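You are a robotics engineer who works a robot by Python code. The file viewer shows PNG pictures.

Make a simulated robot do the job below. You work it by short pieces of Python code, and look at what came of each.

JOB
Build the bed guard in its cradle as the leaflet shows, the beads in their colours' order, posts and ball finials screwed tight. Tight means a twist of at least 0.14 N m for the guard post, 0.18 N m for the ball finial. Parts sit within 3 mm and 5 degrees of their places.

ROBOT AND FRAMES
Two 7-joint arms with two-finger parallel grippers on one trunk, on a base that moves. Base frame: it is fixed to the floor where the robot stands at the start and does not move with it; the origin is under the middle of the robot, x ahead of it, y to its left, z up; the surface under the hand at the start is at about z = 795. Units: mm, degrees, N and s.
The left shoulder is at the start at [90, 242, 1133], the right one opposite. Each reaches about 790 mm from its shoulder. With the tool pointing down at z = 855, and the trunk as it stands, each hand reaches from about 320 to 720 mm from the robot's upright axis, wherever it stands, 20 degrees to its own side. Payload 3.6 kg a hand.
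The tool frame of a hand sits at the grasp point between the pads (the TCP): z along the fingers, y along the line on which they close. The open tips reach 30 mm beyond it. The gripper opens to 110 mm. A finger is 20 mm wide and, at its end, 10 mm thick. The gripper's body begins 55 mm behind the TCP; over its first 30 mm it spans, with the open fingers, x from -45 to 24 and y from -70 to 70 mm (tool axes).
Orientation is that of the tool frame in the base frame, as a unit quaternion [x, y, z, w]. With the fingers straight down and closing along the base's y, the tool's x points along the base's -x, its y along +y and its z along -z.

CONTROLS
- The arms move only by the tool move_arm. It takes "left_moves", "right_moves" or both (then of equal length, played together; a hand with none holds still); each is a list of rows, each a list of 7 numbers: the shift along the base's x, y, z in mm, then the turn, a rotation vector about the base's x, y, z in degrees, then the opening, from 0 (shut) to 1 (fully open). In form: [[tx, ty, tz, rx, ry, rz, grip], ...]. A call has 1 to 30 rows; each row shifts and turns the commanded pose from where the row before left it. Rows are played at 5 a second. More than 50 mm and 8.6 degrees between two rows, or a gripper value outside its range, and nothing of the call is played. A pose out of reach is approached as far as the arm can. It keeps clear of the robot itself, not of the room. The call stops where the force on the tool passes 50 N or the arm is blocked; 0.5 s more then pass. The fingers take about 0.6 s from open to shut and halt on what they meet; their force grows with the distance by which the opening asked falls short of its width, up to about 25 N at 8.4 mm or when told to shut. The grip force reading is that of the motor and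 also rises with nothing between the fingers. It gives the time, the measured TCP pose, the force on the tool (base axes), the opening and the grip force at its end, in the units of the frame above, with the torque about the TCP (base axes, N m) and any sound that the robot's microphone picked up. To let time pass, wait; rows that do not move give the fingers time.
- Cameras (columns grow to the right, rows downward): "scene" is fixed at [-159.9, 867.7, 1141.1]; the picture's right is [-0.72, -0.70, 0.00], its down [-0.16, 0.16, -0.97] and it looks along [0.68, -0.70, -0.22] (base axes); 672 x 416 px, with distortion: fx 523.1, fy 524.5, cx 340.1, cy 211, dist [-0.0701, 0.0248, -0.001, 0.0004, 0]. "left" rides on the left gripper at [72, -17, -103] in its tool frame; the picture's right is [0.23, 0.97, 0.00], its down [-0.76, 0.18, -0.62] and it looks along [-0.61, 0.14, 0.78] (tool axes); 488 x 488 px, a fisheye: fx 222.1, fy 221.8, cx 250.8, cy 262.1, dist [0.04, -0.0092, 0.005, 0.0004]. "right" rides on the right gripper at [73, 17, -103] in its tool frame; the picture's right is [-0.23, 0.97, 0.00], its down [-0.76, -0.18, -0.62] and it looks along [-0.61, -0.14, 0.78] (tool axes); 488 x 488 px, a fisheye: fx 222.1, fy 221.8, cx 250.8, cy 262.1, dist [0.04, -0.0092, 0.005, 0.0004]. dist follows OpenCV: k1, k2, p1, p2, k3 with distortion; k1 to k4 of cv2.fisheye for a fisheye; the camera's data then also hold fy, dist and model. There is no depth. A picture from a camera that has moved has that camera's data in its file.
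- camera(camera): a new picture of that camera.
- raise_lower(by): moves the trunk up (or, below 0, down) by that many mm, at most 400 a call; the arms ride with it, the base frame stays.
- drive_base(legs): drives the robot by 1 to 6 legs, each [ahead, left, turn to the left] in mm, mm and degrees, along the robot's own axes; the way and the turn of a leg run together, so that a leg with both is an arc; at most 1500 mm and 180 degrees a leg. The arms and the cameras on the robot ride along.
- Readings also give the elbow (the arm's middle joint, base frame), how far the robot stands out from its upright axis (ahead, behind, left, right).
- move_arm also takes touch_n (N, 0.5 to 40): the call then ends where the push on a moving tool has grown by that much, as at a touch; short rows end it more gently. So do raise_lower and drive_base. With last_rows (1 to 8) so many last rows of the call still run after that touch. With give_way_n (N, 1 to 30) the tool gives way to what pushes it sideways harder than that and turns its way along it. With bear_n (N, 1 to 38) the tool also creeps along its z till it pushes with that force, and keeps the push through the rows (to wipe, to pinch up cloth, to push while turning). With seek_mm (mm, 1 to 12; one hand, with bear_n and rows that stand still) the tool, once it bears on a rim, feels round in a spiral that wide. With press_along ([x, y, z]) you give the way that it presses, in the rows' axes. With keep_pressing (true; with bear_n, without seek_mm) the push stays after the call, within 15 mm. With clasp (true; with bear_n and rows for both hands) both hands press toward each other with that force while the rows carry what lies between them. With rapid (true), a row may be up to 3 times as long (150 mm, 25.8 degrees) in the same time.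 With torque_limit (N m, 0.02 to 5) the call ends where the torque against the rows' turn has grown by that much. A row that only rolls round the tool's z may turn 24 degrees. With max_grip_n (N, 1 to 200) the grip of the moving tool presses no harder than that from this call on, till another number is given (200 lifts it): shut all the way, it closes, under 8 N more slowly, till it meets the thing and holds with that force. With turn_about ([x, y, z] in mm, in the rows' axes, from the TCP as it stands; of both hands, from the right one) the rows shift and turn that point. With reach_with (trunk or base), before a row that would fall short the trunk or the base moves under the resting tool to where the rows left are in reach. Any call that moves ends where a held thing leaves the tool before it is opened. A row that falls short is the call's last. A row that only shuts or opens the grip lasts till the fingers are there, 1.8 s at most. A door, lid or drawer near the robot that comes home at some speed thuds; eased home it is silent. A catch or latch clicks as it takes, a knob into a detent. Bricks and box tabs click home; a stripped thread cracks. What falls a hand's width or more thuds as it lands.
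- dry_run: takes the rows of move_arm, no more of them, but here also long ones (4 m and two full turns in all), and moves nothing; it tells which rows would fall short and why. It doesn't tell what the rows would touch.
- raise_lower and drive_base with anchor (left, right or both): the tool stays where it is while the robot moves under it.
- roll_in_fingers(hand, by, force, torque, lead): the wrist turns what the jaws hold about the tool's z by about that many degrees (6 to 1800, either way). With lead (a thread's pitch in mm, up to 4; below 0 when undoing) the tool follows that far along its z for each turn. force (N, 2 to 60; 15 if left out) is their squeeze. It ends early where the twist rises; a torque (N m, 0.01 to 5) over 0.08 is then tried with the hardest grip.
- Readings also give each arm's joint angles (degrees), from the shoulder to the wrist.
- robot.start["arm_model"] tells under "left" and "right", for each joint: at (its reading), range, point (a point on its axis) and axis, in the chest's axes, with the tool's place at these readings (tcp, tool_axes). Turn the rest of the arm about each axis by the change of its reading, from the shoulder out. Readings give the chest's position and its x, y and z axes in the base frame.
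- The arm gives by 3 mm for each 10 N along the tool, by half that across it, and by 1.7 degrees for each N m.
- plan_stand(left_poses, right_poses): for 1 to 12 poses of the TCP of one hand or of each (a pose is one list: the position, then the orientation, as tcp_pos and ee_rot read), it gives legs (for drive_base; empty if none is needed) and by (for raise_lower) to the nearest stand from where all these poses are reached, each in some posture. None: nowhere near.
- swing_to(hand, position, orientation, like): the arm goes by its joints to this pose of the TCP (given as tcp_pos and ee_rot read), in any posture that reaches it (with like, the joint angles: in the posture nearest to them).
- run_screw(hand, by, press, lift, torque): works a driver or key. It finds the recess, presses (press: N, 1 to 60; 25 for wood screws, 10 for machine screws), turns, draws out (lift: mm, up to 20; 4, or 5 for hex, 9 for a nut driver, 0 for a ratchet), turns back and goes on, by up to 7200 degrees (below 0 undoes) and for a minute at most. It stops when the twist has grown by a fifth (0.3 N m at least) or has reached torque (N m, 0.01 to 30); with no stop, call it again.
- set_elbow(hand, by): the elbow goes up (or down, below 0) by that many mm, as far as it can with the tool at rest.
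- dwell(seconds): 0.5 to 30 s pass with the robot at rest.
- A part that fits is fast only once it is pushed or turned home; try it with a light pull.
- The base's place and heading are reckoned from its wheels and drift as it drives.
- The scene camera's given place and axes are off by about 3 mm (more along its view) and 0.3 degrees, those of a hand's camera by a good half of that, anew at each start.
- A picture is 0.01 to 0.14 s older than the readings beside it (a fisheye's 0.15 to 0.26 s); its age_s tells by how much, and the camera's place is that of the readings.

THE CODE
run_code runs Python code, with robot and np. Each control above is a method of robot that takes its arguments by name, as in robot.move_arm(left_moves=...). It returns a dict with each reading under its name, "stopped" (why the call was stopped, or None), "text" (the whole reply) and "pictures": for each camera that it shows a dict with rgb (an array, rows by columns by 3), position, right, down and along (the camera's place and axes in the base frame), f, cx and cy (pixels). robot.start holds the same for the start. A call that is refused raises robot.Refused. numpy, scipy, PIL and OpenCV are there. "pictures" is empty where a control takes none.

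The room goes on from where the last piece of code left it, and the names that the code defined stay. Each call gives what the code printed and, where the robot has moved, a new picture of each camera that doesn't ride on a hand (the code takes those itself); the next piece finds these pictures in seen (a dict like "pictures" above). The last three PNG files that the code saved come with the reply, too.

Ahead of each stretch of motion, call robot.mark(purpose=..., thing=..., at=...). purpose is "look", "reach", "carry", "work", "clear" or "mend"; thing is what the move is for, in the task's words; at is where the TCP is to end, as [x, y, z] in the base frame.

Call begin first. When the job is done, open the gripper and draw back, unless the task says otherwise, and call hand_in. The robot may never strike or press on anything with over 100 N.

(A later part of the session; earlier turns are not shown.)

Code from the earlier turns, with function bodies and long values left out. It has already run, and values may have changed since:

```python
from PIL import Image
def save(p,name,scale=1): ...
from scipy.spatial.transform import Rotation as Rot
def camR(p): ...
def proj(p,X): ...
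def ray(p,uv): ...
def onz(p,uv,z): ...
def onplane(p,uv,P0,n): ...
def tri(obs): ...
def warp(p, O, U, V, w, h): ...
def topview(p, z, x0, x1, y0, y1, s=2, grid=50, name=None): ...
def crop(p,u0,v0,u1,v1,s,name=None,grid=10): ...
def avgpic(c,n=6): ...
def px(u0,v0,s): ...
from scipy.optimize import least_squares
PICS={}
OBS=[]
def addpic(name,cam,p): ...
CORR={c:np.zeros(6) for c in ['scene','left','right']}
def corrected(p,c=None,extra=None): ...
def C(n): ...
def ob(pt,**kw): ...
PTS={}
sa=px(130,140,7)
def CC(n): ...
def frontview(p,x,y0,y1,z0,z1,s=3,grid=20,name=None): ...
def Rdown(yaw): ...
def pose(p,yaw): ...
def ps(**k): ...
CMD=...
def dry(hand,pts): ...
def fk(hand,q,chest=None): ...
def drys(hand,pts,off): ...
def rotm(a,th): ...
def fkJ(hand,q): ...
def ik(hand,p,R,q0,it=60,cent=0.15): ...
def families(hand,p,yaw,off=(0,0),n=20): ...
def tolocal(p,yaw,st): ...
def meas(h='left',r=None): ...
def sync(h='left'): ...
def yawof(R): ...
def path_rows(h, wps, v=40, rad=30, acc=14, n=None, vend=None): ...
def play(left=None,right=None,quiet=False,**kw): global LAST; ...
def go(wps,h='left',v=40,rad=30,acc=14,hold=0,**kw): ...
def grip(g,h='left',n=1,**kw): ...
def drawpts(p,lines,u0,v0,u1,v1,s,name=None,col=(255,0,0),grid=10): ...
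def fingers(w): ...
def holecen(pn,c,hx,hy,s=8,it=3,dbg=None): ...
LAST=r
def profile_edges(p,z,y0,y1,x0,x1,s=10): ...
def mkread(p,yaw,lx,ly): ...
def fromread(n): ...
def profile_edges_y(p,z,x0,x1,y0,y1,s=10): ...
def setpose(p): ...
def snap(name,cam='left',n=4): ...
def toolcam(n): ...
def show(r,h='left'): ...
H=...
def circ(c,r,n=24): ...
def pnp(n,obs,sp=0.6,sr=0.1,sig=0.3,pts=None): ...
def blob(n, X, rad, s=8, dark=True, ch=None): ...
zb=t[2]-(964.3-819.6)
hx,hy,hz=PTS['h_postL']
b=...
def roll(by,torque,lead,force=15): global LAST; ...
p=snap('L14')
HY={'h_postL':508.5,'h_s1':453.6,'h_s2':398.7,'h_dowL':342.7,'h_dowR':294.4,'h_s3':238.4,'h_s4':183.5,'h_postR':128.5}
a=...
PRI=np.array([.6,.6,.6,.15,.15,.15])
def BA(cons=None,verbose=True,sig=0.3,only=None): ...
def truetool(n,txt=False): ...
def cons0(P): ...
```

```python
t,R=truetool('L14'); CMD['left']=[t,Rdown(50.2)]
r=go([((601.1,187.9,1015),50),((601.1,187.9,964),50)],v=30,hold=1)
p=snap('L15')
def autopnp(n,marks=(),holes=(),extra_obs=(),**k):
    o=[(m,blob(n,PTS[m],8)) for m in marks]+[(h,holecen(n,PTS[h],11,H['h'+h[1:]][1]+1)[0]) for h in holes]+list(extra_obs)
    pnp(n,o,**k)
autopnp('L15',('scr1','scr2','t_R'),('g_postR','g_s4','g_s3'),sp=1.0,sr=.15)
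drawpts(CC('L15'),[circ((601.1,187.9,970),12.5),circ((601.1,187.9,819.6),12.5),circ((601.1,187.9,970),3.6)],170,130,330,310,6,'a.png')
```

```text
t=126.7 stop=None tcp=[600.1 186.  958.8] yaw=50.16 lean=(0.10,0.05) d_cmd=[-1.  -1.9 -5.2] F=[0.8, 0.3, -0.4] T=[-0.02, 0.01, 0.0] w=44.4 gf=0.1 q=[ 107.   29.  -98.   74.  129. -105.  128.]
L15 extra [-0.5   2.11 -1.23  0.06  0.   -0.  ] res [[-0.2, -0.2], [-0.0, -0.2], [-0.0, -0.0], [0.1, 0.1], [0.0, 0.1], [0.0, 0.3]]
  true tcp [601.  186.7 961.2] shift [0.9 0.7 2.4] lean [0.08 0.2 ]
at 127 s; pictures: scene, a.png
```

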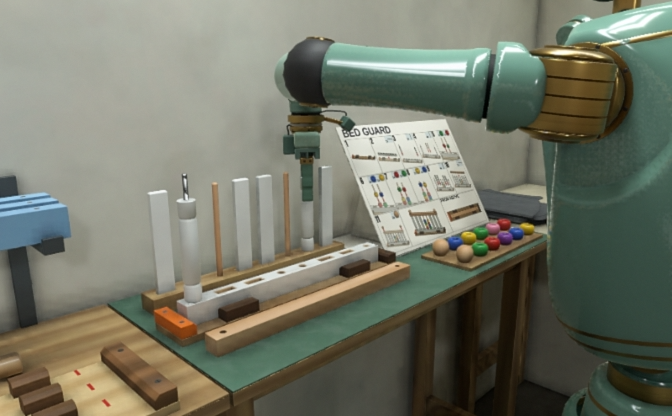

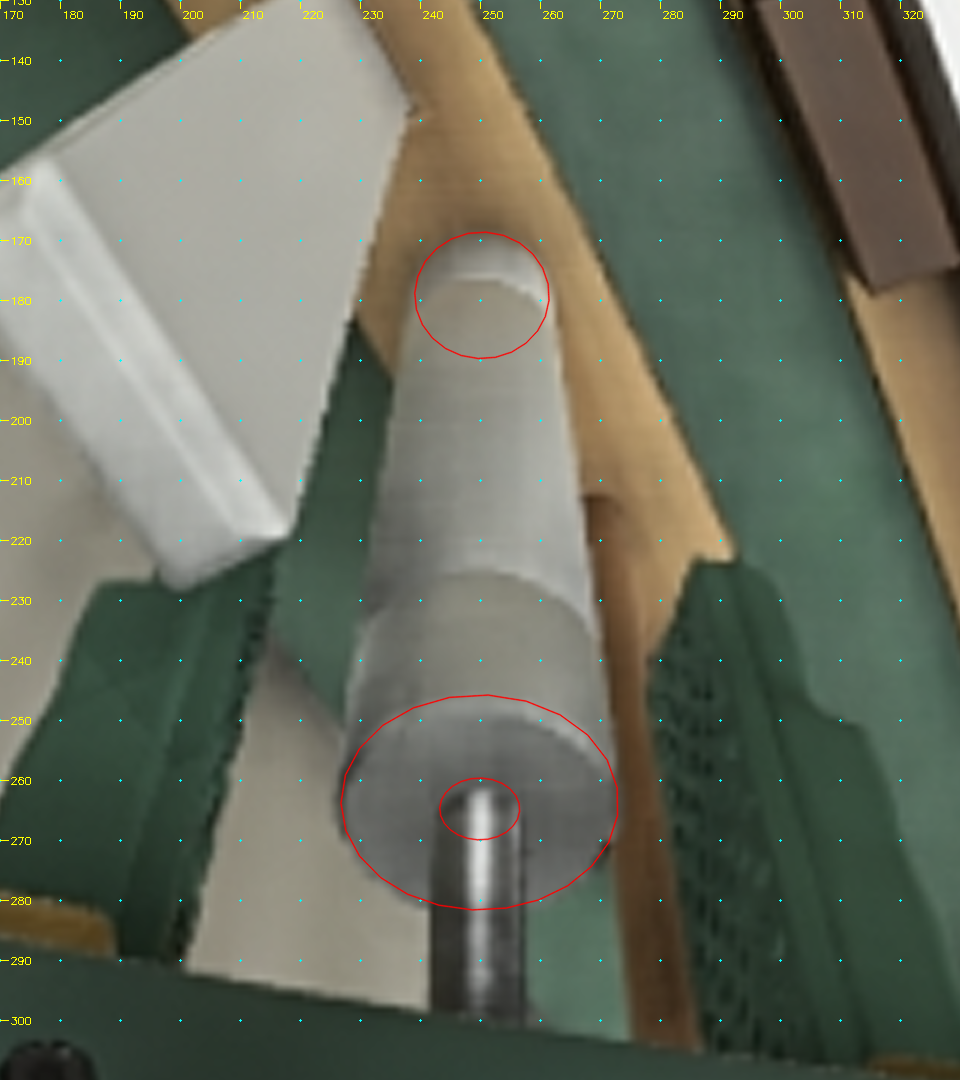

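```python
r=play(left=[[0.3,1.4,0,0,0,0,0.36],[0,0,0,0,0,0,0.0],[0,0,0,0,0,0,0.0]])
p=snap('L16'); autopnp('L16',('scr1','scr2','t_R'),('g_postR','g_s4','g_s3'),sp=1.2,sr=.15)
tB,RB=truetool('L16'); off=tB-meas()[0]
CMD['left']=[tB,Rdown(50)]
robot.mark(purpose='carry',thing='right guard post',at=[495.6,128.5,986])
r=go([((tB[0],tB[1],1020),50),((495.6,128.5,1020),50),((495.6,128.5,1006),50)],rad=[25,12],v=32,acc=12,hold=2)
p=snap('L17'); s=snap('S9','scene')
autopnp('L17',('scr1','scr2','t_R'),('g_s4','g_s3','g_dowR'),sp=1.2,sr=.15)
t,R=truetool('L17'); zb=t[2]-(tB[2]-819.6); print(zb)
hx,hy,hz=PTS['g_postR']
a=drawpts(CC('L17'),[circ((hx,hy,zb),12.5),circ((hx,hy,zb+150),12.5),circ((hx,hy,zb+150),3.6),circ((hx,hy,hz),6.2)],215,150,285,290,9)
b=drawpts(C('S9'),[circ((hx,hy,zb),12.5),circ((hx,hy,zb-12),4),circ((hx,hy,hz),6.2),[(hx,hy,hz),(hx,hy,zb+30)]],343,190,388,260,18)
Image.fromarray(np.hstack([a,b])).save('a.png')
```

```text
t=127.6 stop=None tcp=[602.1 189.  958.9] yaw=50.16 lean=(0.10,0.05) d_cmd=[ 0.7 -0.3 -5.1] F=[-0.7, -0.1, -0.4] T=[-0.03, 0.01, -0.01] w=25.1 gf=25.4 q=[ 107.   29.  -98.   74.  129. -105.  128.]
L16 extra [-0.09 -0.43  0.32  0.01  0.05  0.03] res [[-0.2, -0.0], [0.2, -0.1], [-0.2, 0.0], [0.1, 0.1], [0.0, -0.0], [-0.0, 0.1]]
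  true tcp [602.2 188.8 958.4] shift [ 0.1 -0.2 -0.5] lean [0.11 0.09]
t=129.9 stop=None tcp=[ 494.1  129.2 1007.5] yaw=50.16 lean=(0.10,0.05) d_cmd=[-1.5  0.7  1.5] F=[0.3, 0.0, -0.3] T=[0.0, 0.0, 0.01] w=25.1 gf=25.4 q=[ 116.   32.  -99.  102.  136. -105.  151.]
code20:11: RuntimeWarning: invalid value encountered in scalar divide
  c=np.array([c[0]+hx-(m*j).sum()/m.sum()/s,c[1]+hy-(m*i).sum()/m.sum()/s,c[2]])
code20:9: RuntimeWarning: invalid value encountered in divide
  m=np.clip((0.84-b/bg)/0.16,0,1)
Traceback (most recent call last):
  File "code42", line 9, in <module>
    autopnp('L17',('scr1','scr2','t_R'),('g_s4','g_s3','g_dowR'),sp=1.2,sr=.15)
    ~~~~~~~^^^^^^^^^^^^^^^^^^^^^^^^^^^^^^^^^^^^^^^^^^^^^^^^^^^^^^^^^^^^^^^^^^^^
  File "code41", line 7, in autopnp
    pnp(n,o,**k)
    ~~~^^^^^^^^^
  File "code34", line 5, in pnp
    s=least_squares(f,np.zeros(6),loss='soft_l1',f_scale=2); p['extra']=s.x
ValueError: Residuals are not finite in the initial point.
at 130 s; pictures: scene
```

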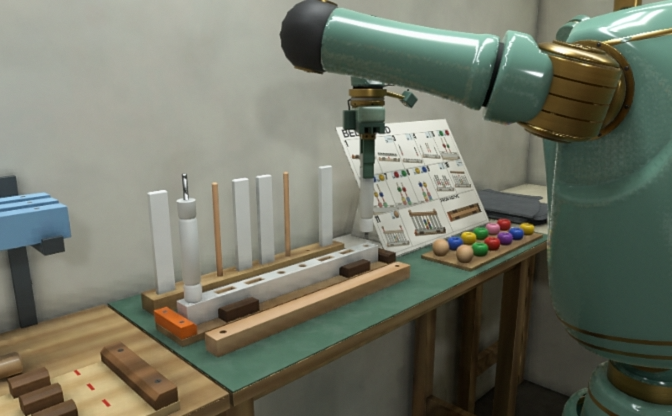

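```python
for i in range(3):
    q=robot.camera(camera='left')['pictures']['left']; print(q['position'],q['age_s'],np.abs(q['rgb'].astype(float)-PICS['L17']['rgb']).mean())
print(PICS['L17']['raw']['position'],PICS['L17']['position'])
p=snap('L17'); s=snap('S9','scene')
autopnp('L17',('scr1','scr2','t_R'),(),sp=.7,sr=.12)
t,R=truetool('L17'); zb=t[2]-(tB[2]-819.6); print(zb)
hx,hy,hz=PTS['g_postR']
a=drawpts(CC('L17'),[circ((hx,hy,zb),12.5),circ((hx,hy,zb+150),12.5),circ((hx,hy,zb+150),3.6),circ((hx,hy,hz),6.2)],215,150,285,290,9)
b=drawpts(C('S9'),[circ((hx,hy,zb),12.5),circ((hx,hy,zb-12),4),circ((hx,hy,hz),6.2),[(hx,hy,hz),(hx,hy,zb+30)]],343,190,388,260,18)
Image.fromarray(np.hstack([a,b])).save('a.png'); save(p,'b.png',2)
```

```text
[ 461.3   63.1 1111.4] 0.196 2.505087957986204
[ 461.3   63.1 1111.4] 0.196 1.560413027411986
[ 461.3   63.1 1111.4] 0.196 6.587591261309684
[ 461.3   63.1 1111.4] [ 460.03861044   62.825203   1110.75801695]
L17 extra [ 0.21 -0.09  0.27  0.01 -0.   -0.05] res [[-0.0, -0.1], [0.2, -0.2], [-0.2, 0.3]]
  true tcp [ 494.   129.4 1007.2] shift [-0.1  0.2 -0.3] lean [0.06 0.1 ]
868.4328528594206
at 130 s; pictures: a.png, b.png
```

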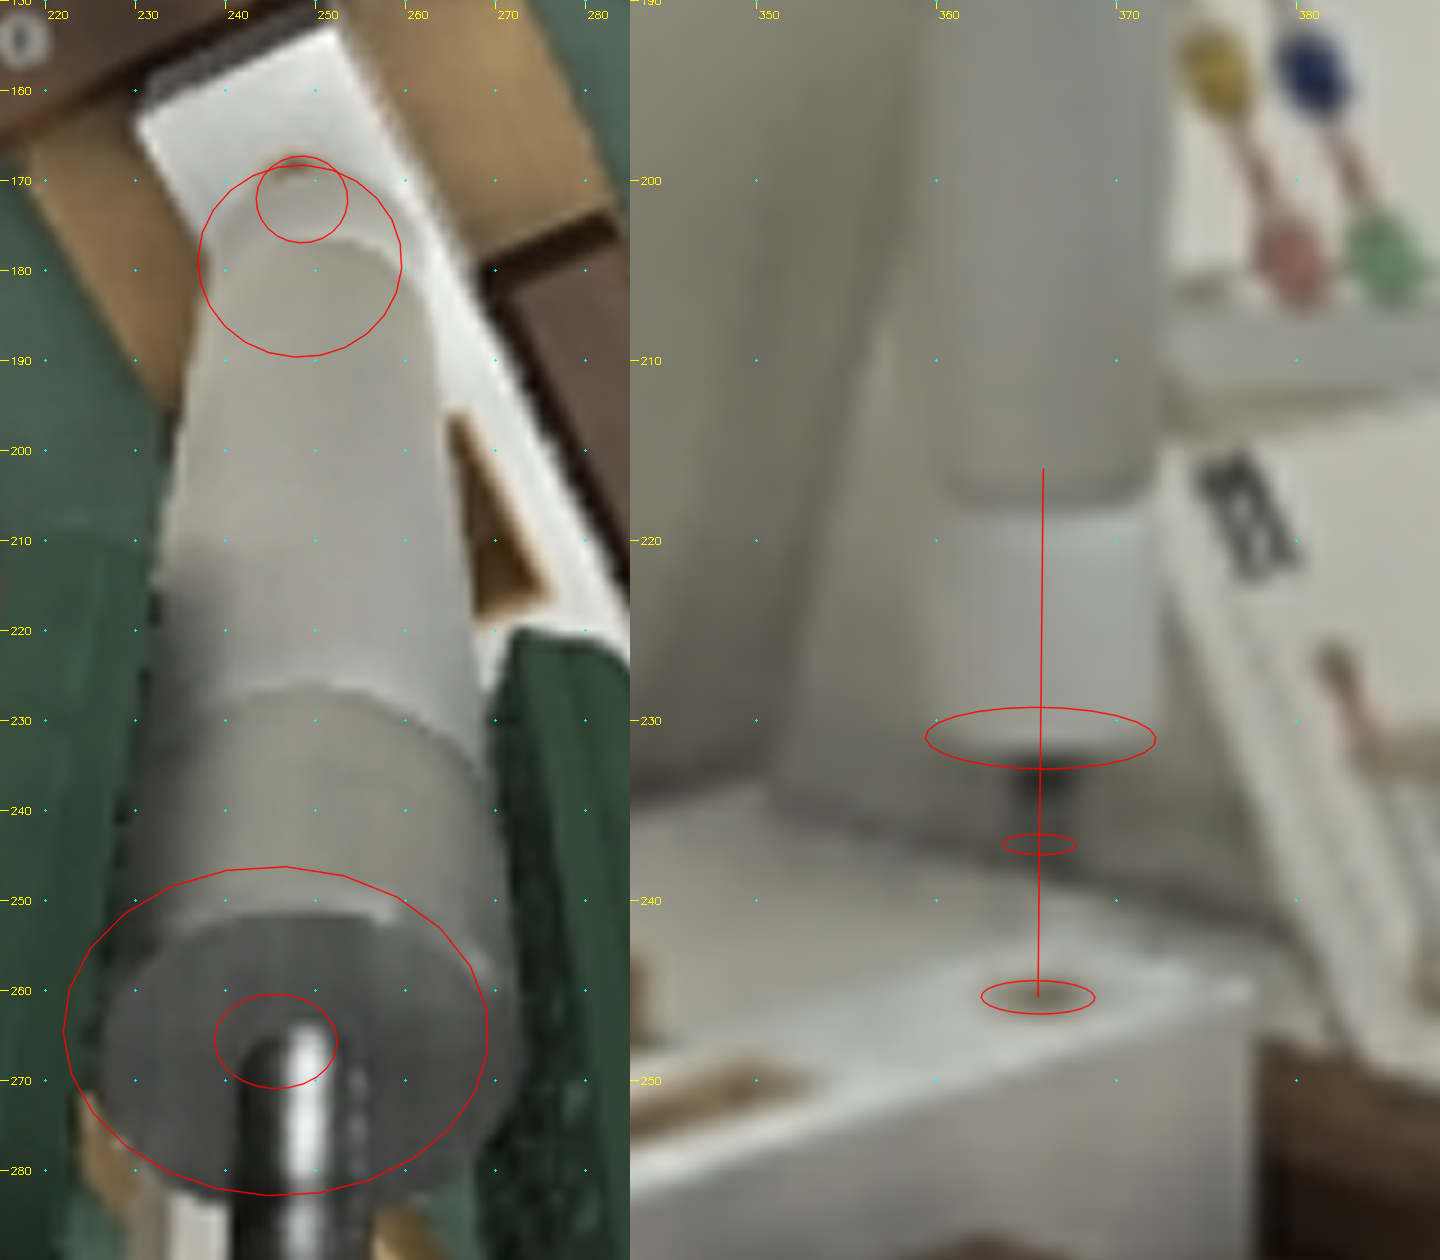

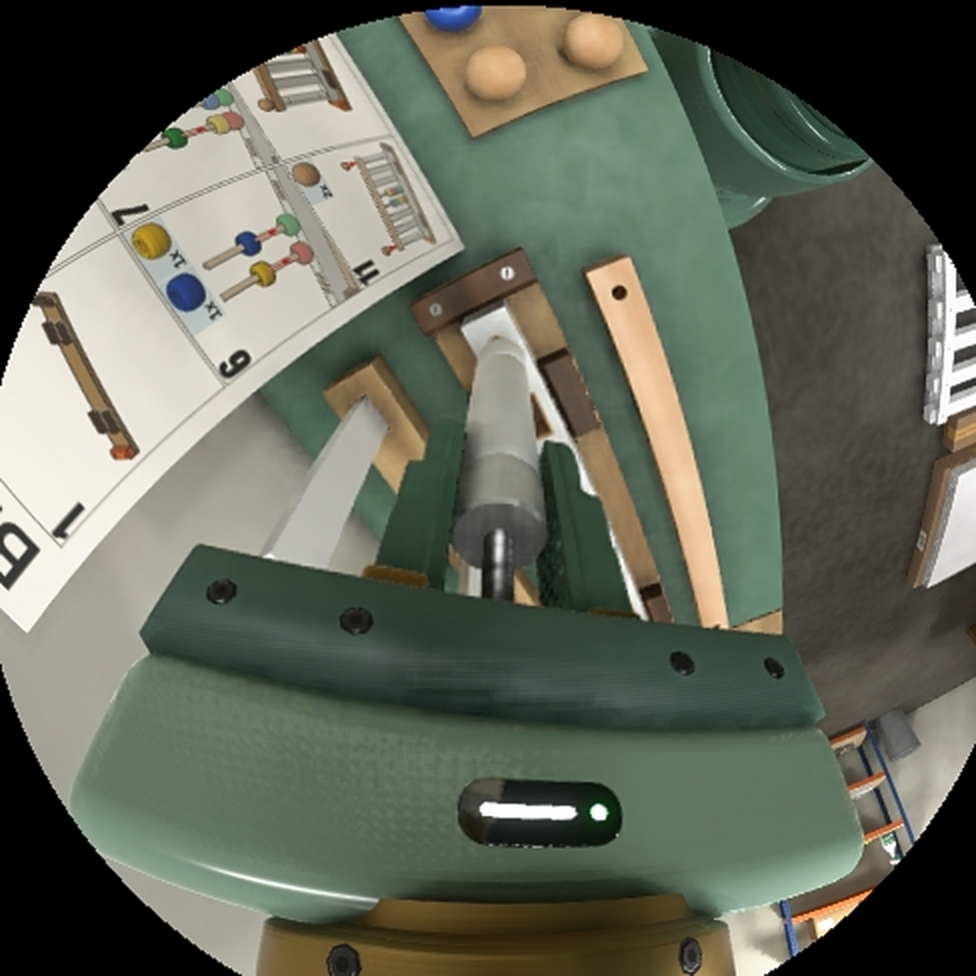

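```python
r=play(left=[[1.4,-0.9,-5,0,0,0,0]]+[[0,0,-5,0,0,0,0]]*2+[[0,0,-2.5,0,0,0,0]]*8,touch_n=6)
s=snap('S10','scene'); crop(s,340,195,400,265,12,'b.png')
```

```text
t=132.4 stop=stopped in row 10 (left hand): the force on the tool changed by as much as was asked; the commanded pose now l tcp=[496.6 129.9 981.1] yaw=50.41 lean=(0.26,-0.01) d_cmd=[-0.4  2.3 10.1] F=[0.7, -1.8, 2.1] T=[0.02, -0.08, -0.03] w=25.1 gf=25.4 q=[ 113.   32. -100.  102.  131. -102.  150.]
at 132 s; pictures: scene, b.png
```

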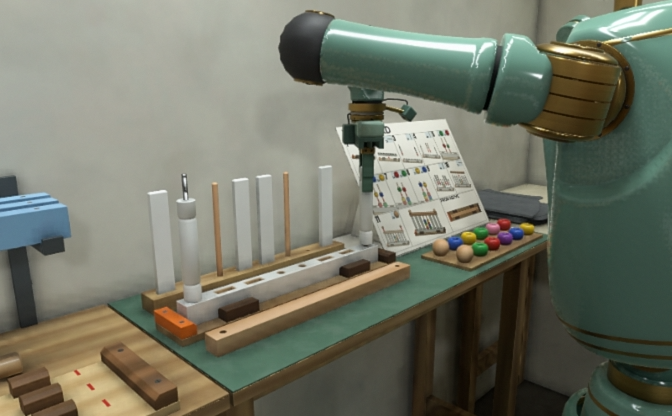

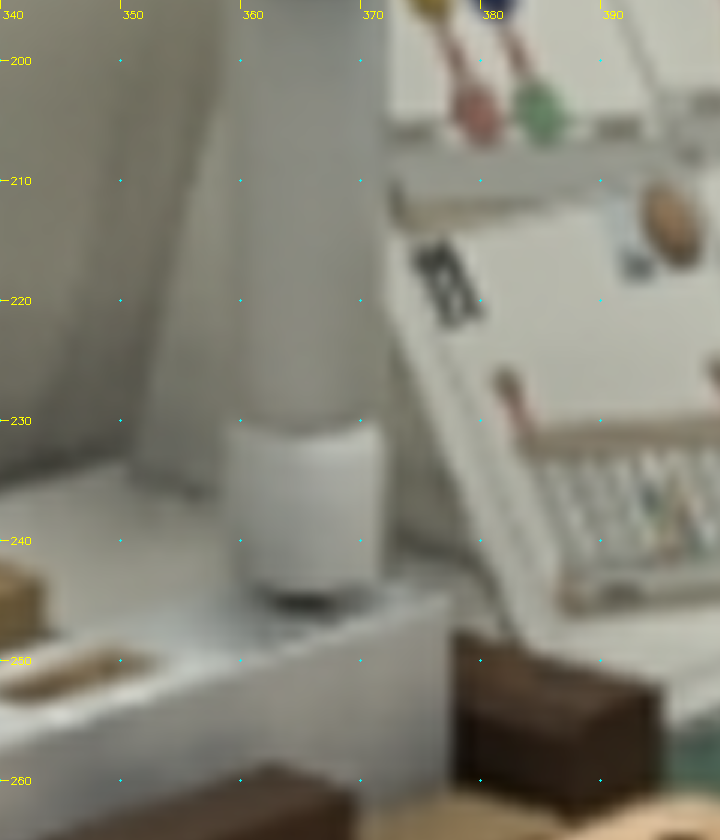

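```python
print([l for l in LAST['text'].split('\n') if 'allow' in l])
robot.mark(purpose='work',thing='right guard post',at=[495.5,128.5,977])
r=play(left=[[-1.0,-1.3,0,0,0,0,0.18]])
def strokes(deg,g,step=24,ramp=True):
    s=np.sign(deg); d=abs(deg); n=int(np.ceil(d/step+(1 if ramp else 0)-1e-6)); w=np.ones(n)
    if ramp and n>2: w[0]=w[-1]=.5
    return [[0,0,0,0,0,float(s*d*x/w.sum()),float(g)] for x in w]
r=play(left=strokes(-310,0.18),bear_n=3,torque_limit=0.1)
print([l for l in LAST['text'].split('\n') if 'allow' in l])
s=snap('S11','scene'); crop(s,340,195,400,265,12,'b.png')
```

```text
["left joints allow a turn about the tool's z of: [360.0, -50.0]"]
t=133.0 stop=None tcp=[496.6 129.7 981.1] yaw=50.41 lean=(0.10,0.05) d_cmd=[1.  1.1 0. ] F=[0.7, 0.9, -1.8] T=[0.03, -0.04, 0.0] w=25.3 gf=15.5 q=[ 113.   32. -100.  102.  131. -102.  150.]
t=136.3 stop=None tcp=[497.1 128.8 981.4] yaw=100.46 lean=(-0.19,0.31) d_cmd=[1.5 0.2 0.3] F=[0.4, 1.1, 2.3] T=[0.21, -0.08, 0.02] w=25.3 gf=15.1 q=[  79.   25.  -54.  101.  148. -165. -118.]
["left joints allow a turn about the tool's z of: [50.0, -360.0]"]
at 136 s; pictures: scene, b.png
```

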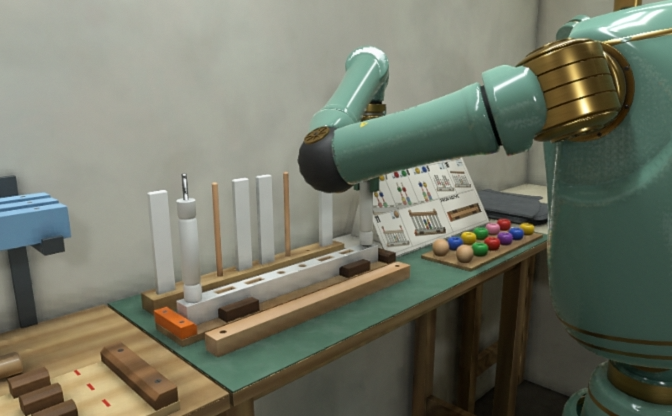

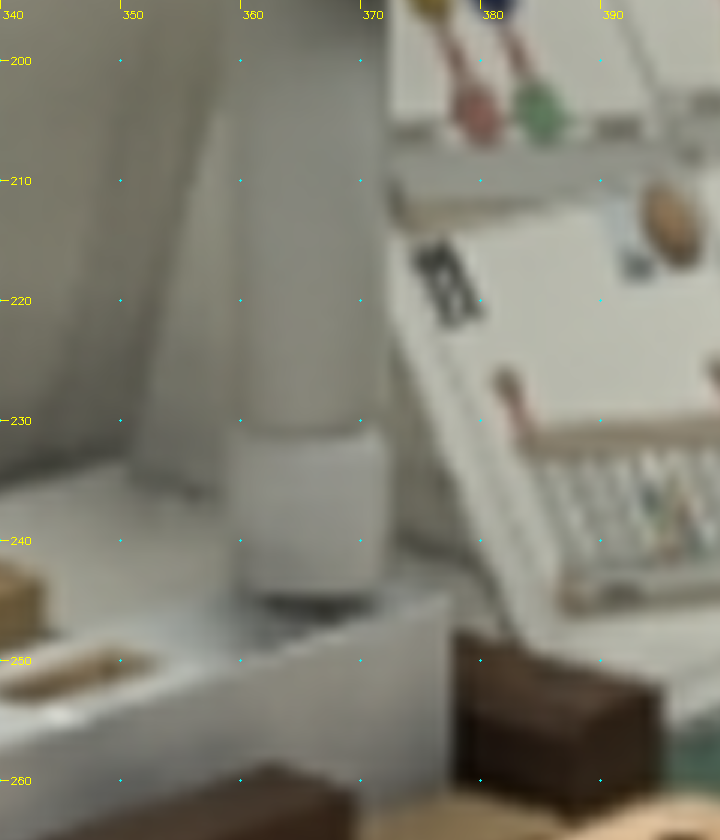

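```python
print(LAST['left_elbow'])
def collar(n,u0=362,u1=369,v0=226,v1=238):
    im=PICS[n]['rgb'].astype(float).mean(2)[v0:v1,u0:u1].mean(1); g=np.clip(np.diff(im),0,None)**2
    return round(v0+.5+float((g*np.arange(len(g))).sum()/g.sum()),2)
print(collar('S10'),collar('S11'))
def regrip(deg,gopen,gclose,dz=0):
    rows=[[0,0,0,0,0,0,gopen]]+strokes(deg,gopen)+[[0,0,dz,0,0,0,gclose],[0,0,0,0,0,0,gclose]]
    return play(left=rows)
r=regrip(300,0.32,0.18); print(r['left_elbow'])
r=play(left=strokes(-280,0.18),bear_n=3,torque_limit=0.1); print(r['left_elbow'])
s=snap('S12','scene'); print(collar('S12')); crop(s,340,195,400,265,12,'b.png')
```

```text
[365.3, 352.6, 1042.3]
231.41 231.73
t=140.6 stop=None tcp=[495.5 126.9 980. ] yaw=40.35 lean=(0.24,0.33) d_cmd=[-1.6 -1.9 -1.4] F=[0.1, -0.3, 1.4] T=[0.03, -0.08, 0.0] w=24.9 gf=13.7 q=[ 127.   28. -119.  102.  134.  -85.  130.]
[352.1, 365.4, 1252.8]
t=143.7 stop=None tcp=[496.5 127.6 980.3] yaw=120.15 lean=(-0.24,0.27) d_cmd=[-0.6 -1.2 -1.1] F=[-0.5, 0.9, 0.7] T=[-0.07, 0.07, -0.01] w=24.9 gf=13.9 q=[  87.   29.  -66.  101.  135. -140. -118.]
[366.2, 369.5, 1080.5]
232.47
at 144 s; pictures: scene, b.png
```

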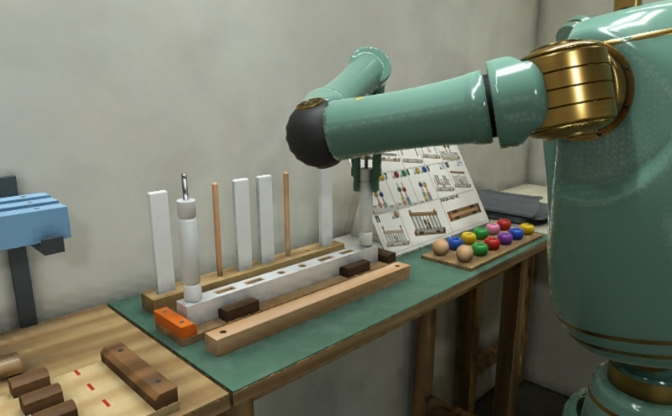

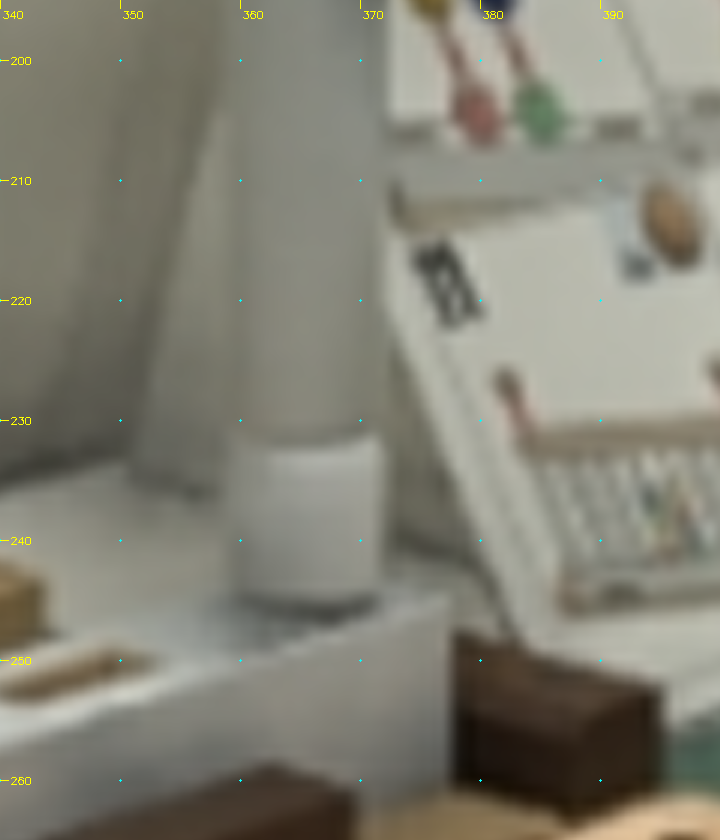

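```python
for k in range(2):
    r=regrip(280,0.32,0.18)
    r=play(left=strokes(-280,0.18),bear_n=3,torque_limit=0.1)
    s=snap('S13','scene'); print(collar('S13'))
    if r['stopped']: break
crop(s,340,195,400,265,12,'b.png')
```

```text
t=147.9 stop=None tcp=[496.  128.4 979.6] yaw=40.35 lean=(0.39,0.27) d_cmd=[-0.5  0.8 -0.7] F=[1.5, -0.5, 0.3] T=[0.0, -0.12, 0.0] w=24.9 gf=14.9 q=[ 128.   27. -121.  102.  135.  -82.  128.]
t=151.0 stop=None tcp=[496.7 128.  977.7] yaw=120.00 lean=(-0.14,0.21) d_cmd=[ 0.2  0.4 -2.6] F=[0.5, 1.5, 1.1] T=[0.06, -0.02, 0.0] w=24.9 gf=15.0 q=[  88.   30.  -67.  102.  134. -138. -119.]
232.55
t=155.5 stop=None tcp=[496.2 127.9 977.3] yaw=40.24 lean=(-0.04,0.11) d_cmd=[-0.5 -0.1 -0.4] F=[-1.3, 0.6, 1.2] T=[-0.02, 0.03, -0.01] w=25.1 gf=15.1 q=[ 130.   26. -122.  102.  136.  -81.  127.]
t=158.6 stop=None tcp=[495.3 127.5 976.4] yaw=120.16 lean=(0.02,0.26) d_cmd=[-1.4 -0.5 -1.3] F=[1.9, -0.3, 1.6] T=[0.01, -0.05, 0.01] w=25.0 gf=14.8 q=[  89.   30.  -69.  102.  133. -136. -120.]
233.5
at 159 s; pictures: scene, b.png
```

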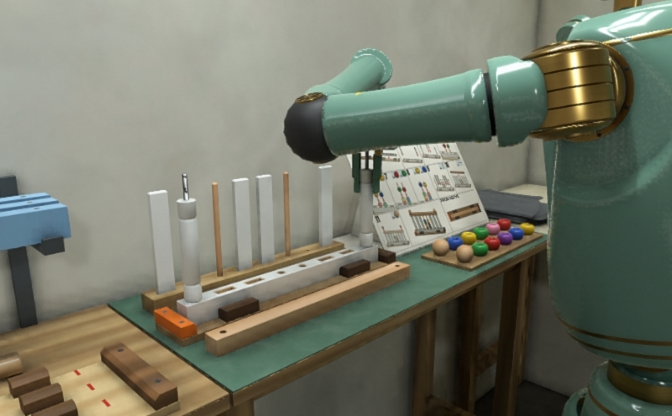

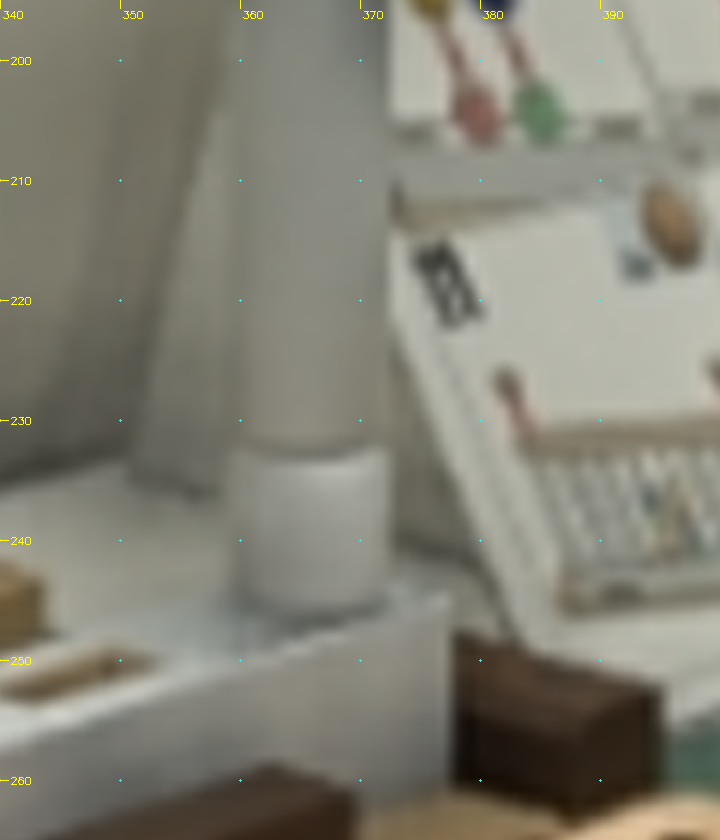

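```python
r=regrip(290,0.32,0.18)
rows=[[0,0,0,0,0,a,0.18] for a in [-12,-24,-24,-24,-24,-20,-16]+[-10]*16]
r=play(left=rows,bear_n=2,torque_limit=0.08)
s=snap('S14','scene'); print(collar('S14')); crop(s,340,195,400,265,12,'b.png')
```

```text
t=162.9 stop=None tcp=[496.7 128.7 975.5] yaw=50.31 lean=(0.16,0.20) d_cmd=[ 1.4  1.2 -0.9] F=[0.7, 1.3, 1.9] T=[0.07, -0.03, -0.06] w=25.0 gf=14.7 q=[ 132.   25. -126.  102.  136.  -78.  135.]
t=167.7 stop=stopped in row 22 (left hand): the torque grew by the amount asked; the commanded pose is now the measured one tcp=[496.  129.1 975.2] yaw=136.67 lean=(0.19,0.17) d_cmd=[ 0.7  1.6 -1.2] F=[0.8, -1.6, 0.6] T=[-0.01, -0.06, -0.11] w=25.2 gf=14.9 q=[  91.   31.  -73.  102.  131. -130. -107.]
233.7
at 168 s; pictures: scene, b.png
```

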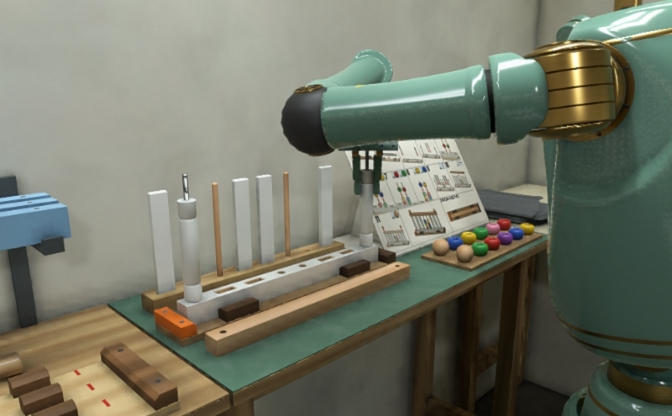

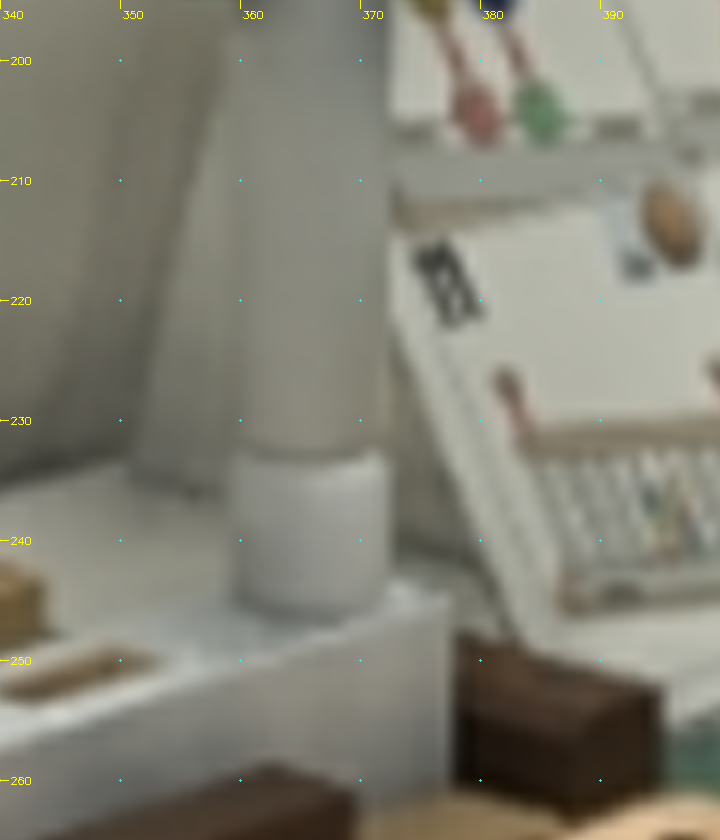

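```python
r=play(left=[[0,0,0,0,0,-1.0,0.0]]*20,torque_limit=0.31)
```

```text
t=174.4 stop=None tcp=[496.3 129.3 975.2] yaw=117.48 lean=(0.00,0.00) d_cmd=[0.3 0.2 0. ] F=[-0.2, -1.4, 0.1] T=[-0.01, -0.01, 0.25] w=25.0 gf=24.5 q=[  89.   30.  -69.  102.  132. -135. -124.]
at 174 s; pictures: scene
```

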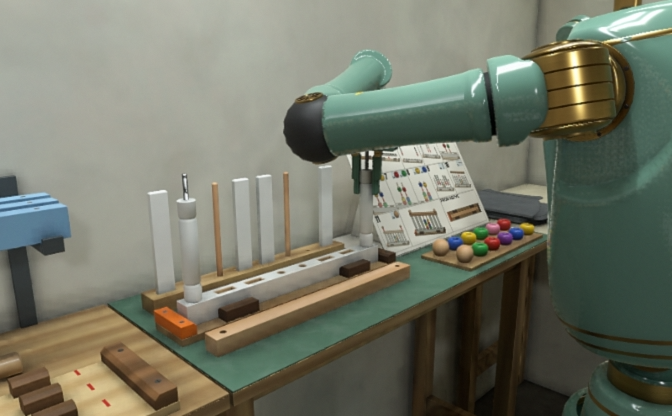

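```python
robot.mark(purpose='clear',thing='right guard post',at=[496,129,1065])
r=grip(0.34)
CMD['left']=[meas()[0],Rdown(117.5)]
robot.mark(purpose='reach',thing='right dowel',at=[601.4,239.5,962])
x,y,_=CMD['left'][0]
r=go([((x,y,1072),117.5,0.34),((548,184,1068),190,0.3),((601.4,239.5,1060),270,0.26),((601.4,239.5,1025),270,0.26)],rad=[20,40,25],v=42,hold=2)
p=snap('L18'); save(p,'a.png',2.5); s=snap('S15','scene')
```

```text
t=175.1 stop=None tcp=[495.9 129.4 975.3] yaw=117.07 lean=(-0.04,0.16) d_cmd=[-0.1  0.3  0.1] F=[-0.2, -0.4, -0.6] T=[0.0, 0.05, 0.02] w=37.9 gf=0.1 q=[  89.   30.  -69.  102.  132. -135. -124.]
t=180.6 stop=None tcp=[ 598.7  238.6 1026.9] yaw=-90.57 lean=(-0.57,-0.08) d_cmd=[-2.7 -0.9  1.9] F=[-0.4, 0.1, -0.7] T=[0.01, 0.02, -0.02] w=29.2 gf=0.1 q=[ 120.   33. -107.   73.  142. -108.  -19.]
at 181 s; pictures: scene, a.png
```

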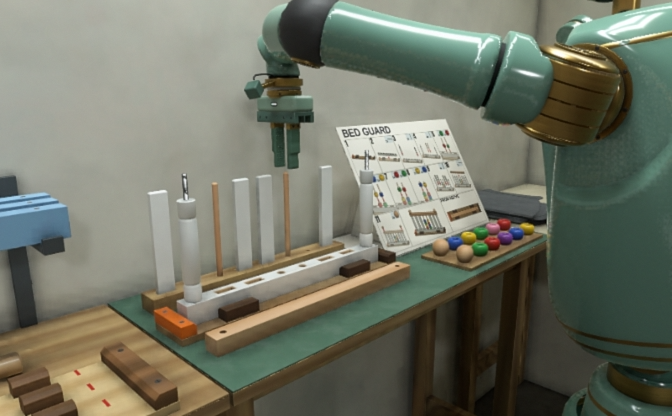

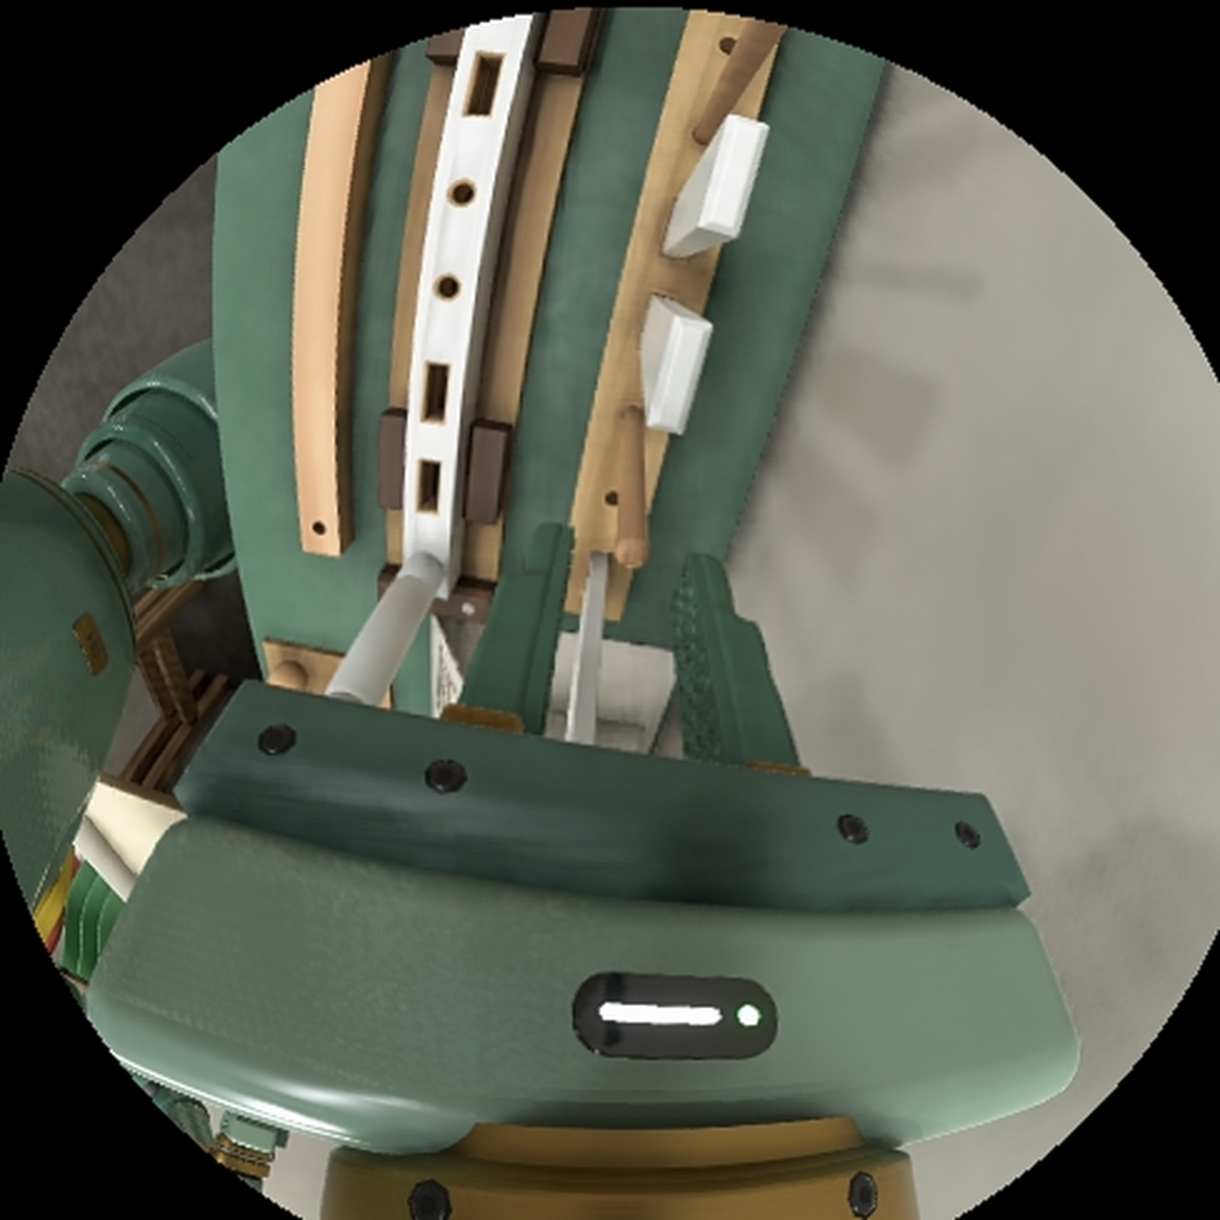

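```python
for n in('g_s2','g_dowL','g_dowR','g_s3','g_s4'):
    print(n,np.round(holecen('S15',PTS[n],11,H['h'+n[1:]][1]+1)[1]-holecen('S8',PTS[n],11,H['h'+n[1:]][1]+1)[1],1))
autopnp('L18',('t_R','scr2'),('g_s2','g_dowL','g_dowR','g_s3','g_s4'),sp=.7,sr=.12)
def box(c,hx,hy): return [(c[0]+a*hx,c[1]+b*hy,c[2]) for a,b in[(1,1),(1,-1),(-1,-1),(-1,1),(1,1)]]
drawpts(CC('L18'),[circ(PTS['dowB_top'],5),circ((601.4,239.5,819.6),5),box(PTS['sl3_top'],5,15),box(PTS['sl2_top'],5,15),circ((601.7,395.4,819.6),5)],220,30,330,240,6,'a.png')
```

```text
g_s2 [0.1 0.2 0. ]
g_dowL [0.1 0.1 0. ]
g_dowR [0.1 0.1 0. ]
g_s3 [ 0.1 -0.1  0. ]
g_s4 [-0.   0.1  0. ]
L18 extra [ 0.56 -1.18  0.73 -0.05 -0.07 -0.11] res [[-0.1, 0.0], [0.0, -0.1], [0.0, 0.3], [0.0, 0.2], [-0.0, -0.1], [0.1, -0.4], [0.0, -0.1]]
  true tcp [ 599.3  239.3 1025.5] shift [ 0.6  0.7 -1.4] lean [-0.41  0.02]
at 181 s; pictures: a.png
```

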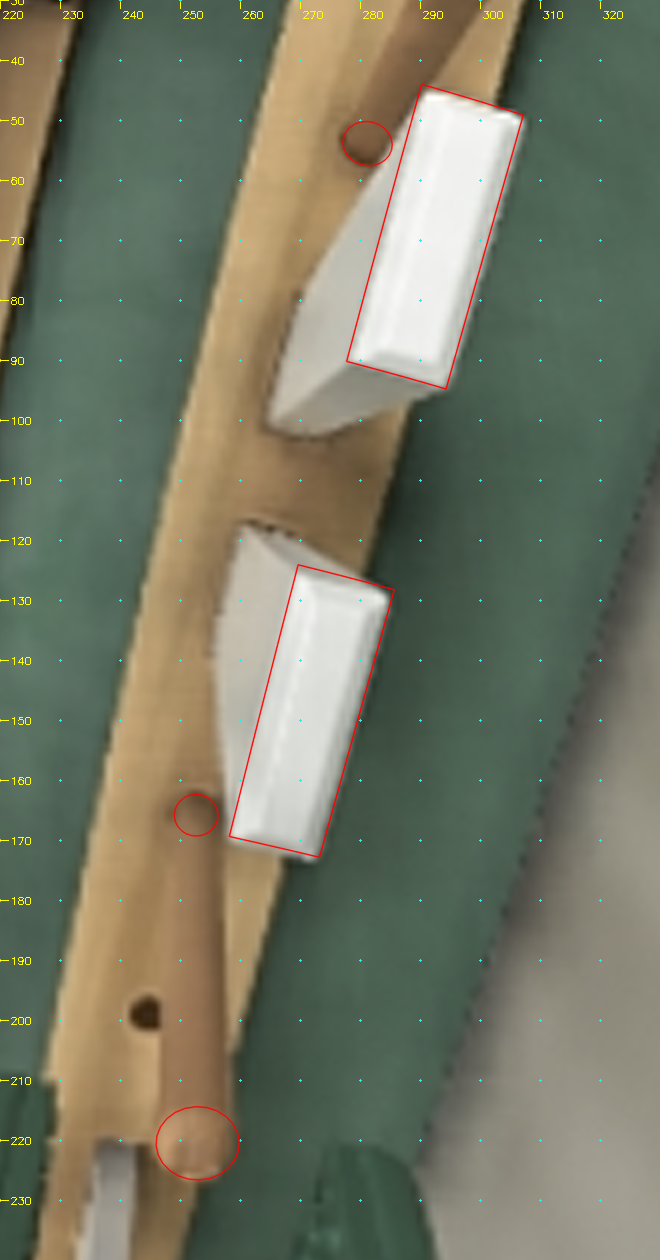

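```python
def setcmd(n,k=0.8,yaw=None):
    t,R=truetool(n); R0=Rdown(round(yawof(R)) if yaw is None else yaw)
    CMD['left']=[t,Rot.from_rotvec(k*(R*R0.inv()).as_rotvec())*R0]
setcmd('L18',yaw=-90)
r=go([((601.4,239.4,1000),-90),((601.4,239.4,962),-90)],v=30)
r=grip(0.0,n=2)
p=snap('L19'); autopnp('L19',('t_R',),('g_dowL','g_dowR','g_s3','g_s4'),sp=.7,sr=.12); tD,RD=truetool('L19')
robot.mark(purpose='carry',thing='right dowel',at=[496.1,294.1,985])
x,y,_=CMD['left'][0]
r=go([((x,y,1024),-90),((496.1,294.1,1024),-90),((496.1,294.1,1010),-90)],rad=[22,12],v=32,acc=12,hold=2)
p=snap('L20'); s=snap('S16','scene'); crop(p,170,90,330,310,5,'a.png'); crop(s,270,200,330,280,12,'b.png')
```

```text
t=182.1 stop=None tcp=[603.1 239.9 960.9] yaw=-90.00 lean=(0.16,0.00) d_cmd=[ 1.7  0.5 -1.1] F=[0.3, 1.0, 0.4] T=[0.02, 0.01, -0.05] w=29.2 gf=0.0 q=[ 112.   34. -106.   75.  132. -100.  -21.]
t=182.8 stop=None tcp=[602.7 239.6 960.6] yaw=-90.16 lean=(-0.16,0.16) d_cmd=[ 1.3  0.2 -1.4] F=[-0.7, 0.3, -0.1] T=[0.03, 0.18, 0.01] w=9.2 gf=25.4 q=[ 112.   34. -106.   74.  132. -100.  -21.]
L19 extra [ 0.12 -0.08  1.25  0.07 -0.04 -0.01] res [[-0.1, 0.0], [-0.0, 0.4], [0.0, 0.0], [0.1, -0.4], [-0.0, -0.0]]
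  true tcp [603.1 238.8 959.7] shift [ 0.4 -0.8 -0.9] lean [-0.11  0.06]
t=185.1 stop=None tcp=[ 496.5  293.9 1009.4] yaw=-90.00 lean=(0.08,0.08) d_cmd=[ 0.4 -0.2 -0.6] F=[0.4, -0.9, -0.2] T=[0.03, -0.01, -0.02] w=9.2 gf=25.1 q=[ 125.   55. -109.  104.  136. -106.  -10.]
at 185 s; pictures: scene, a.png, b.png
```

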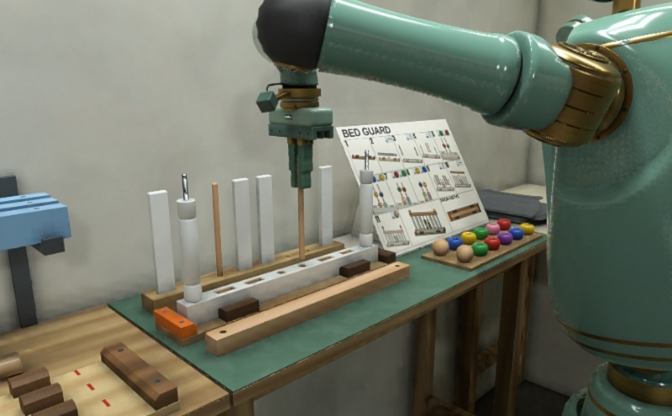

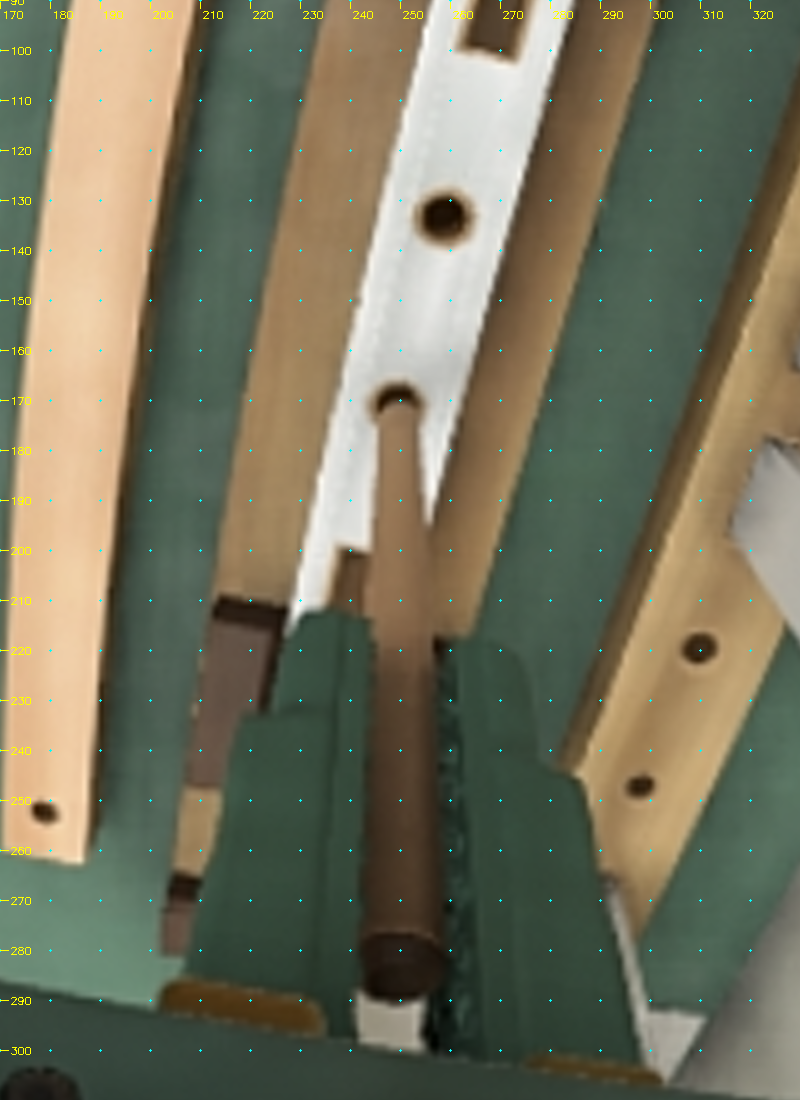

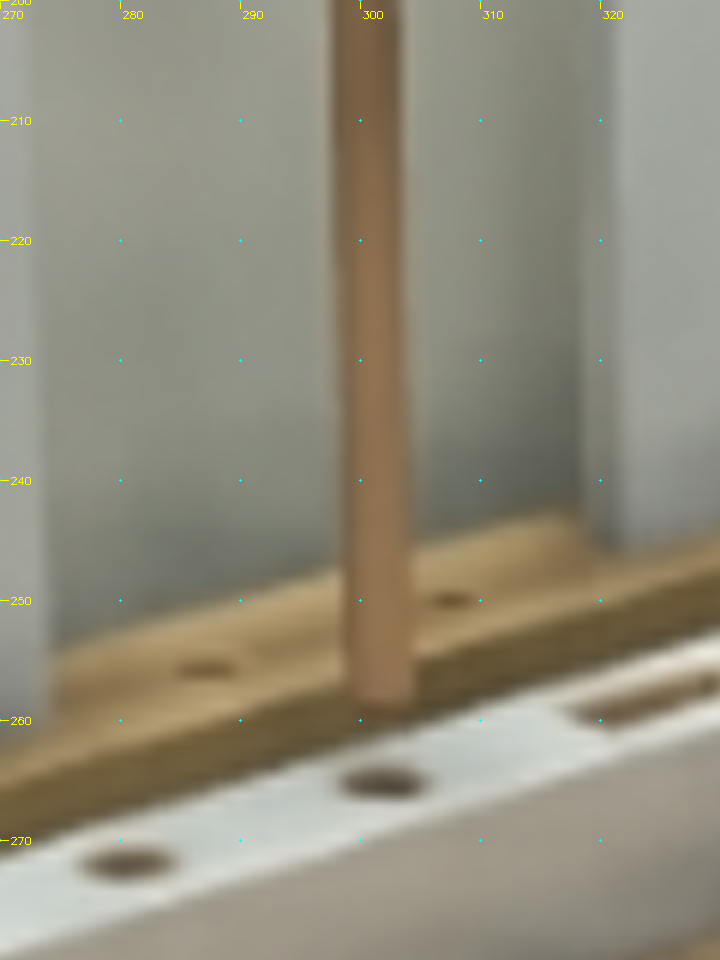

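```python
r=play(left=[[-0.4,-0.2,-4,0,0,0,0]]+[[0,0,-4,0,0,0,0]]*8+[[0,0,-2,0,0,0,0]]*3,touch_n=8)
s=snap('S17','scene'); crop(s,270,150,330,280,8,'b.png')
```

```text
t=186.8 stop=stopped in row 6 (left hand): the force on the tool changed by as much as was asked; the commanded pose now li tcp=[497.3 292.4 994.8] yaw=-89.92 lean=(0.32,0.16) d_cmd=[ 1.6 -1.5 26.8] F=[-0.2, 0.9, 2.4] T=[0.11, 0.0, 0.01] w=9.2 gf=24.8 q=[ 122.   55. -109.  105.  134. -104.  -10.]
at 187 s; pictures: scene, b.png
```

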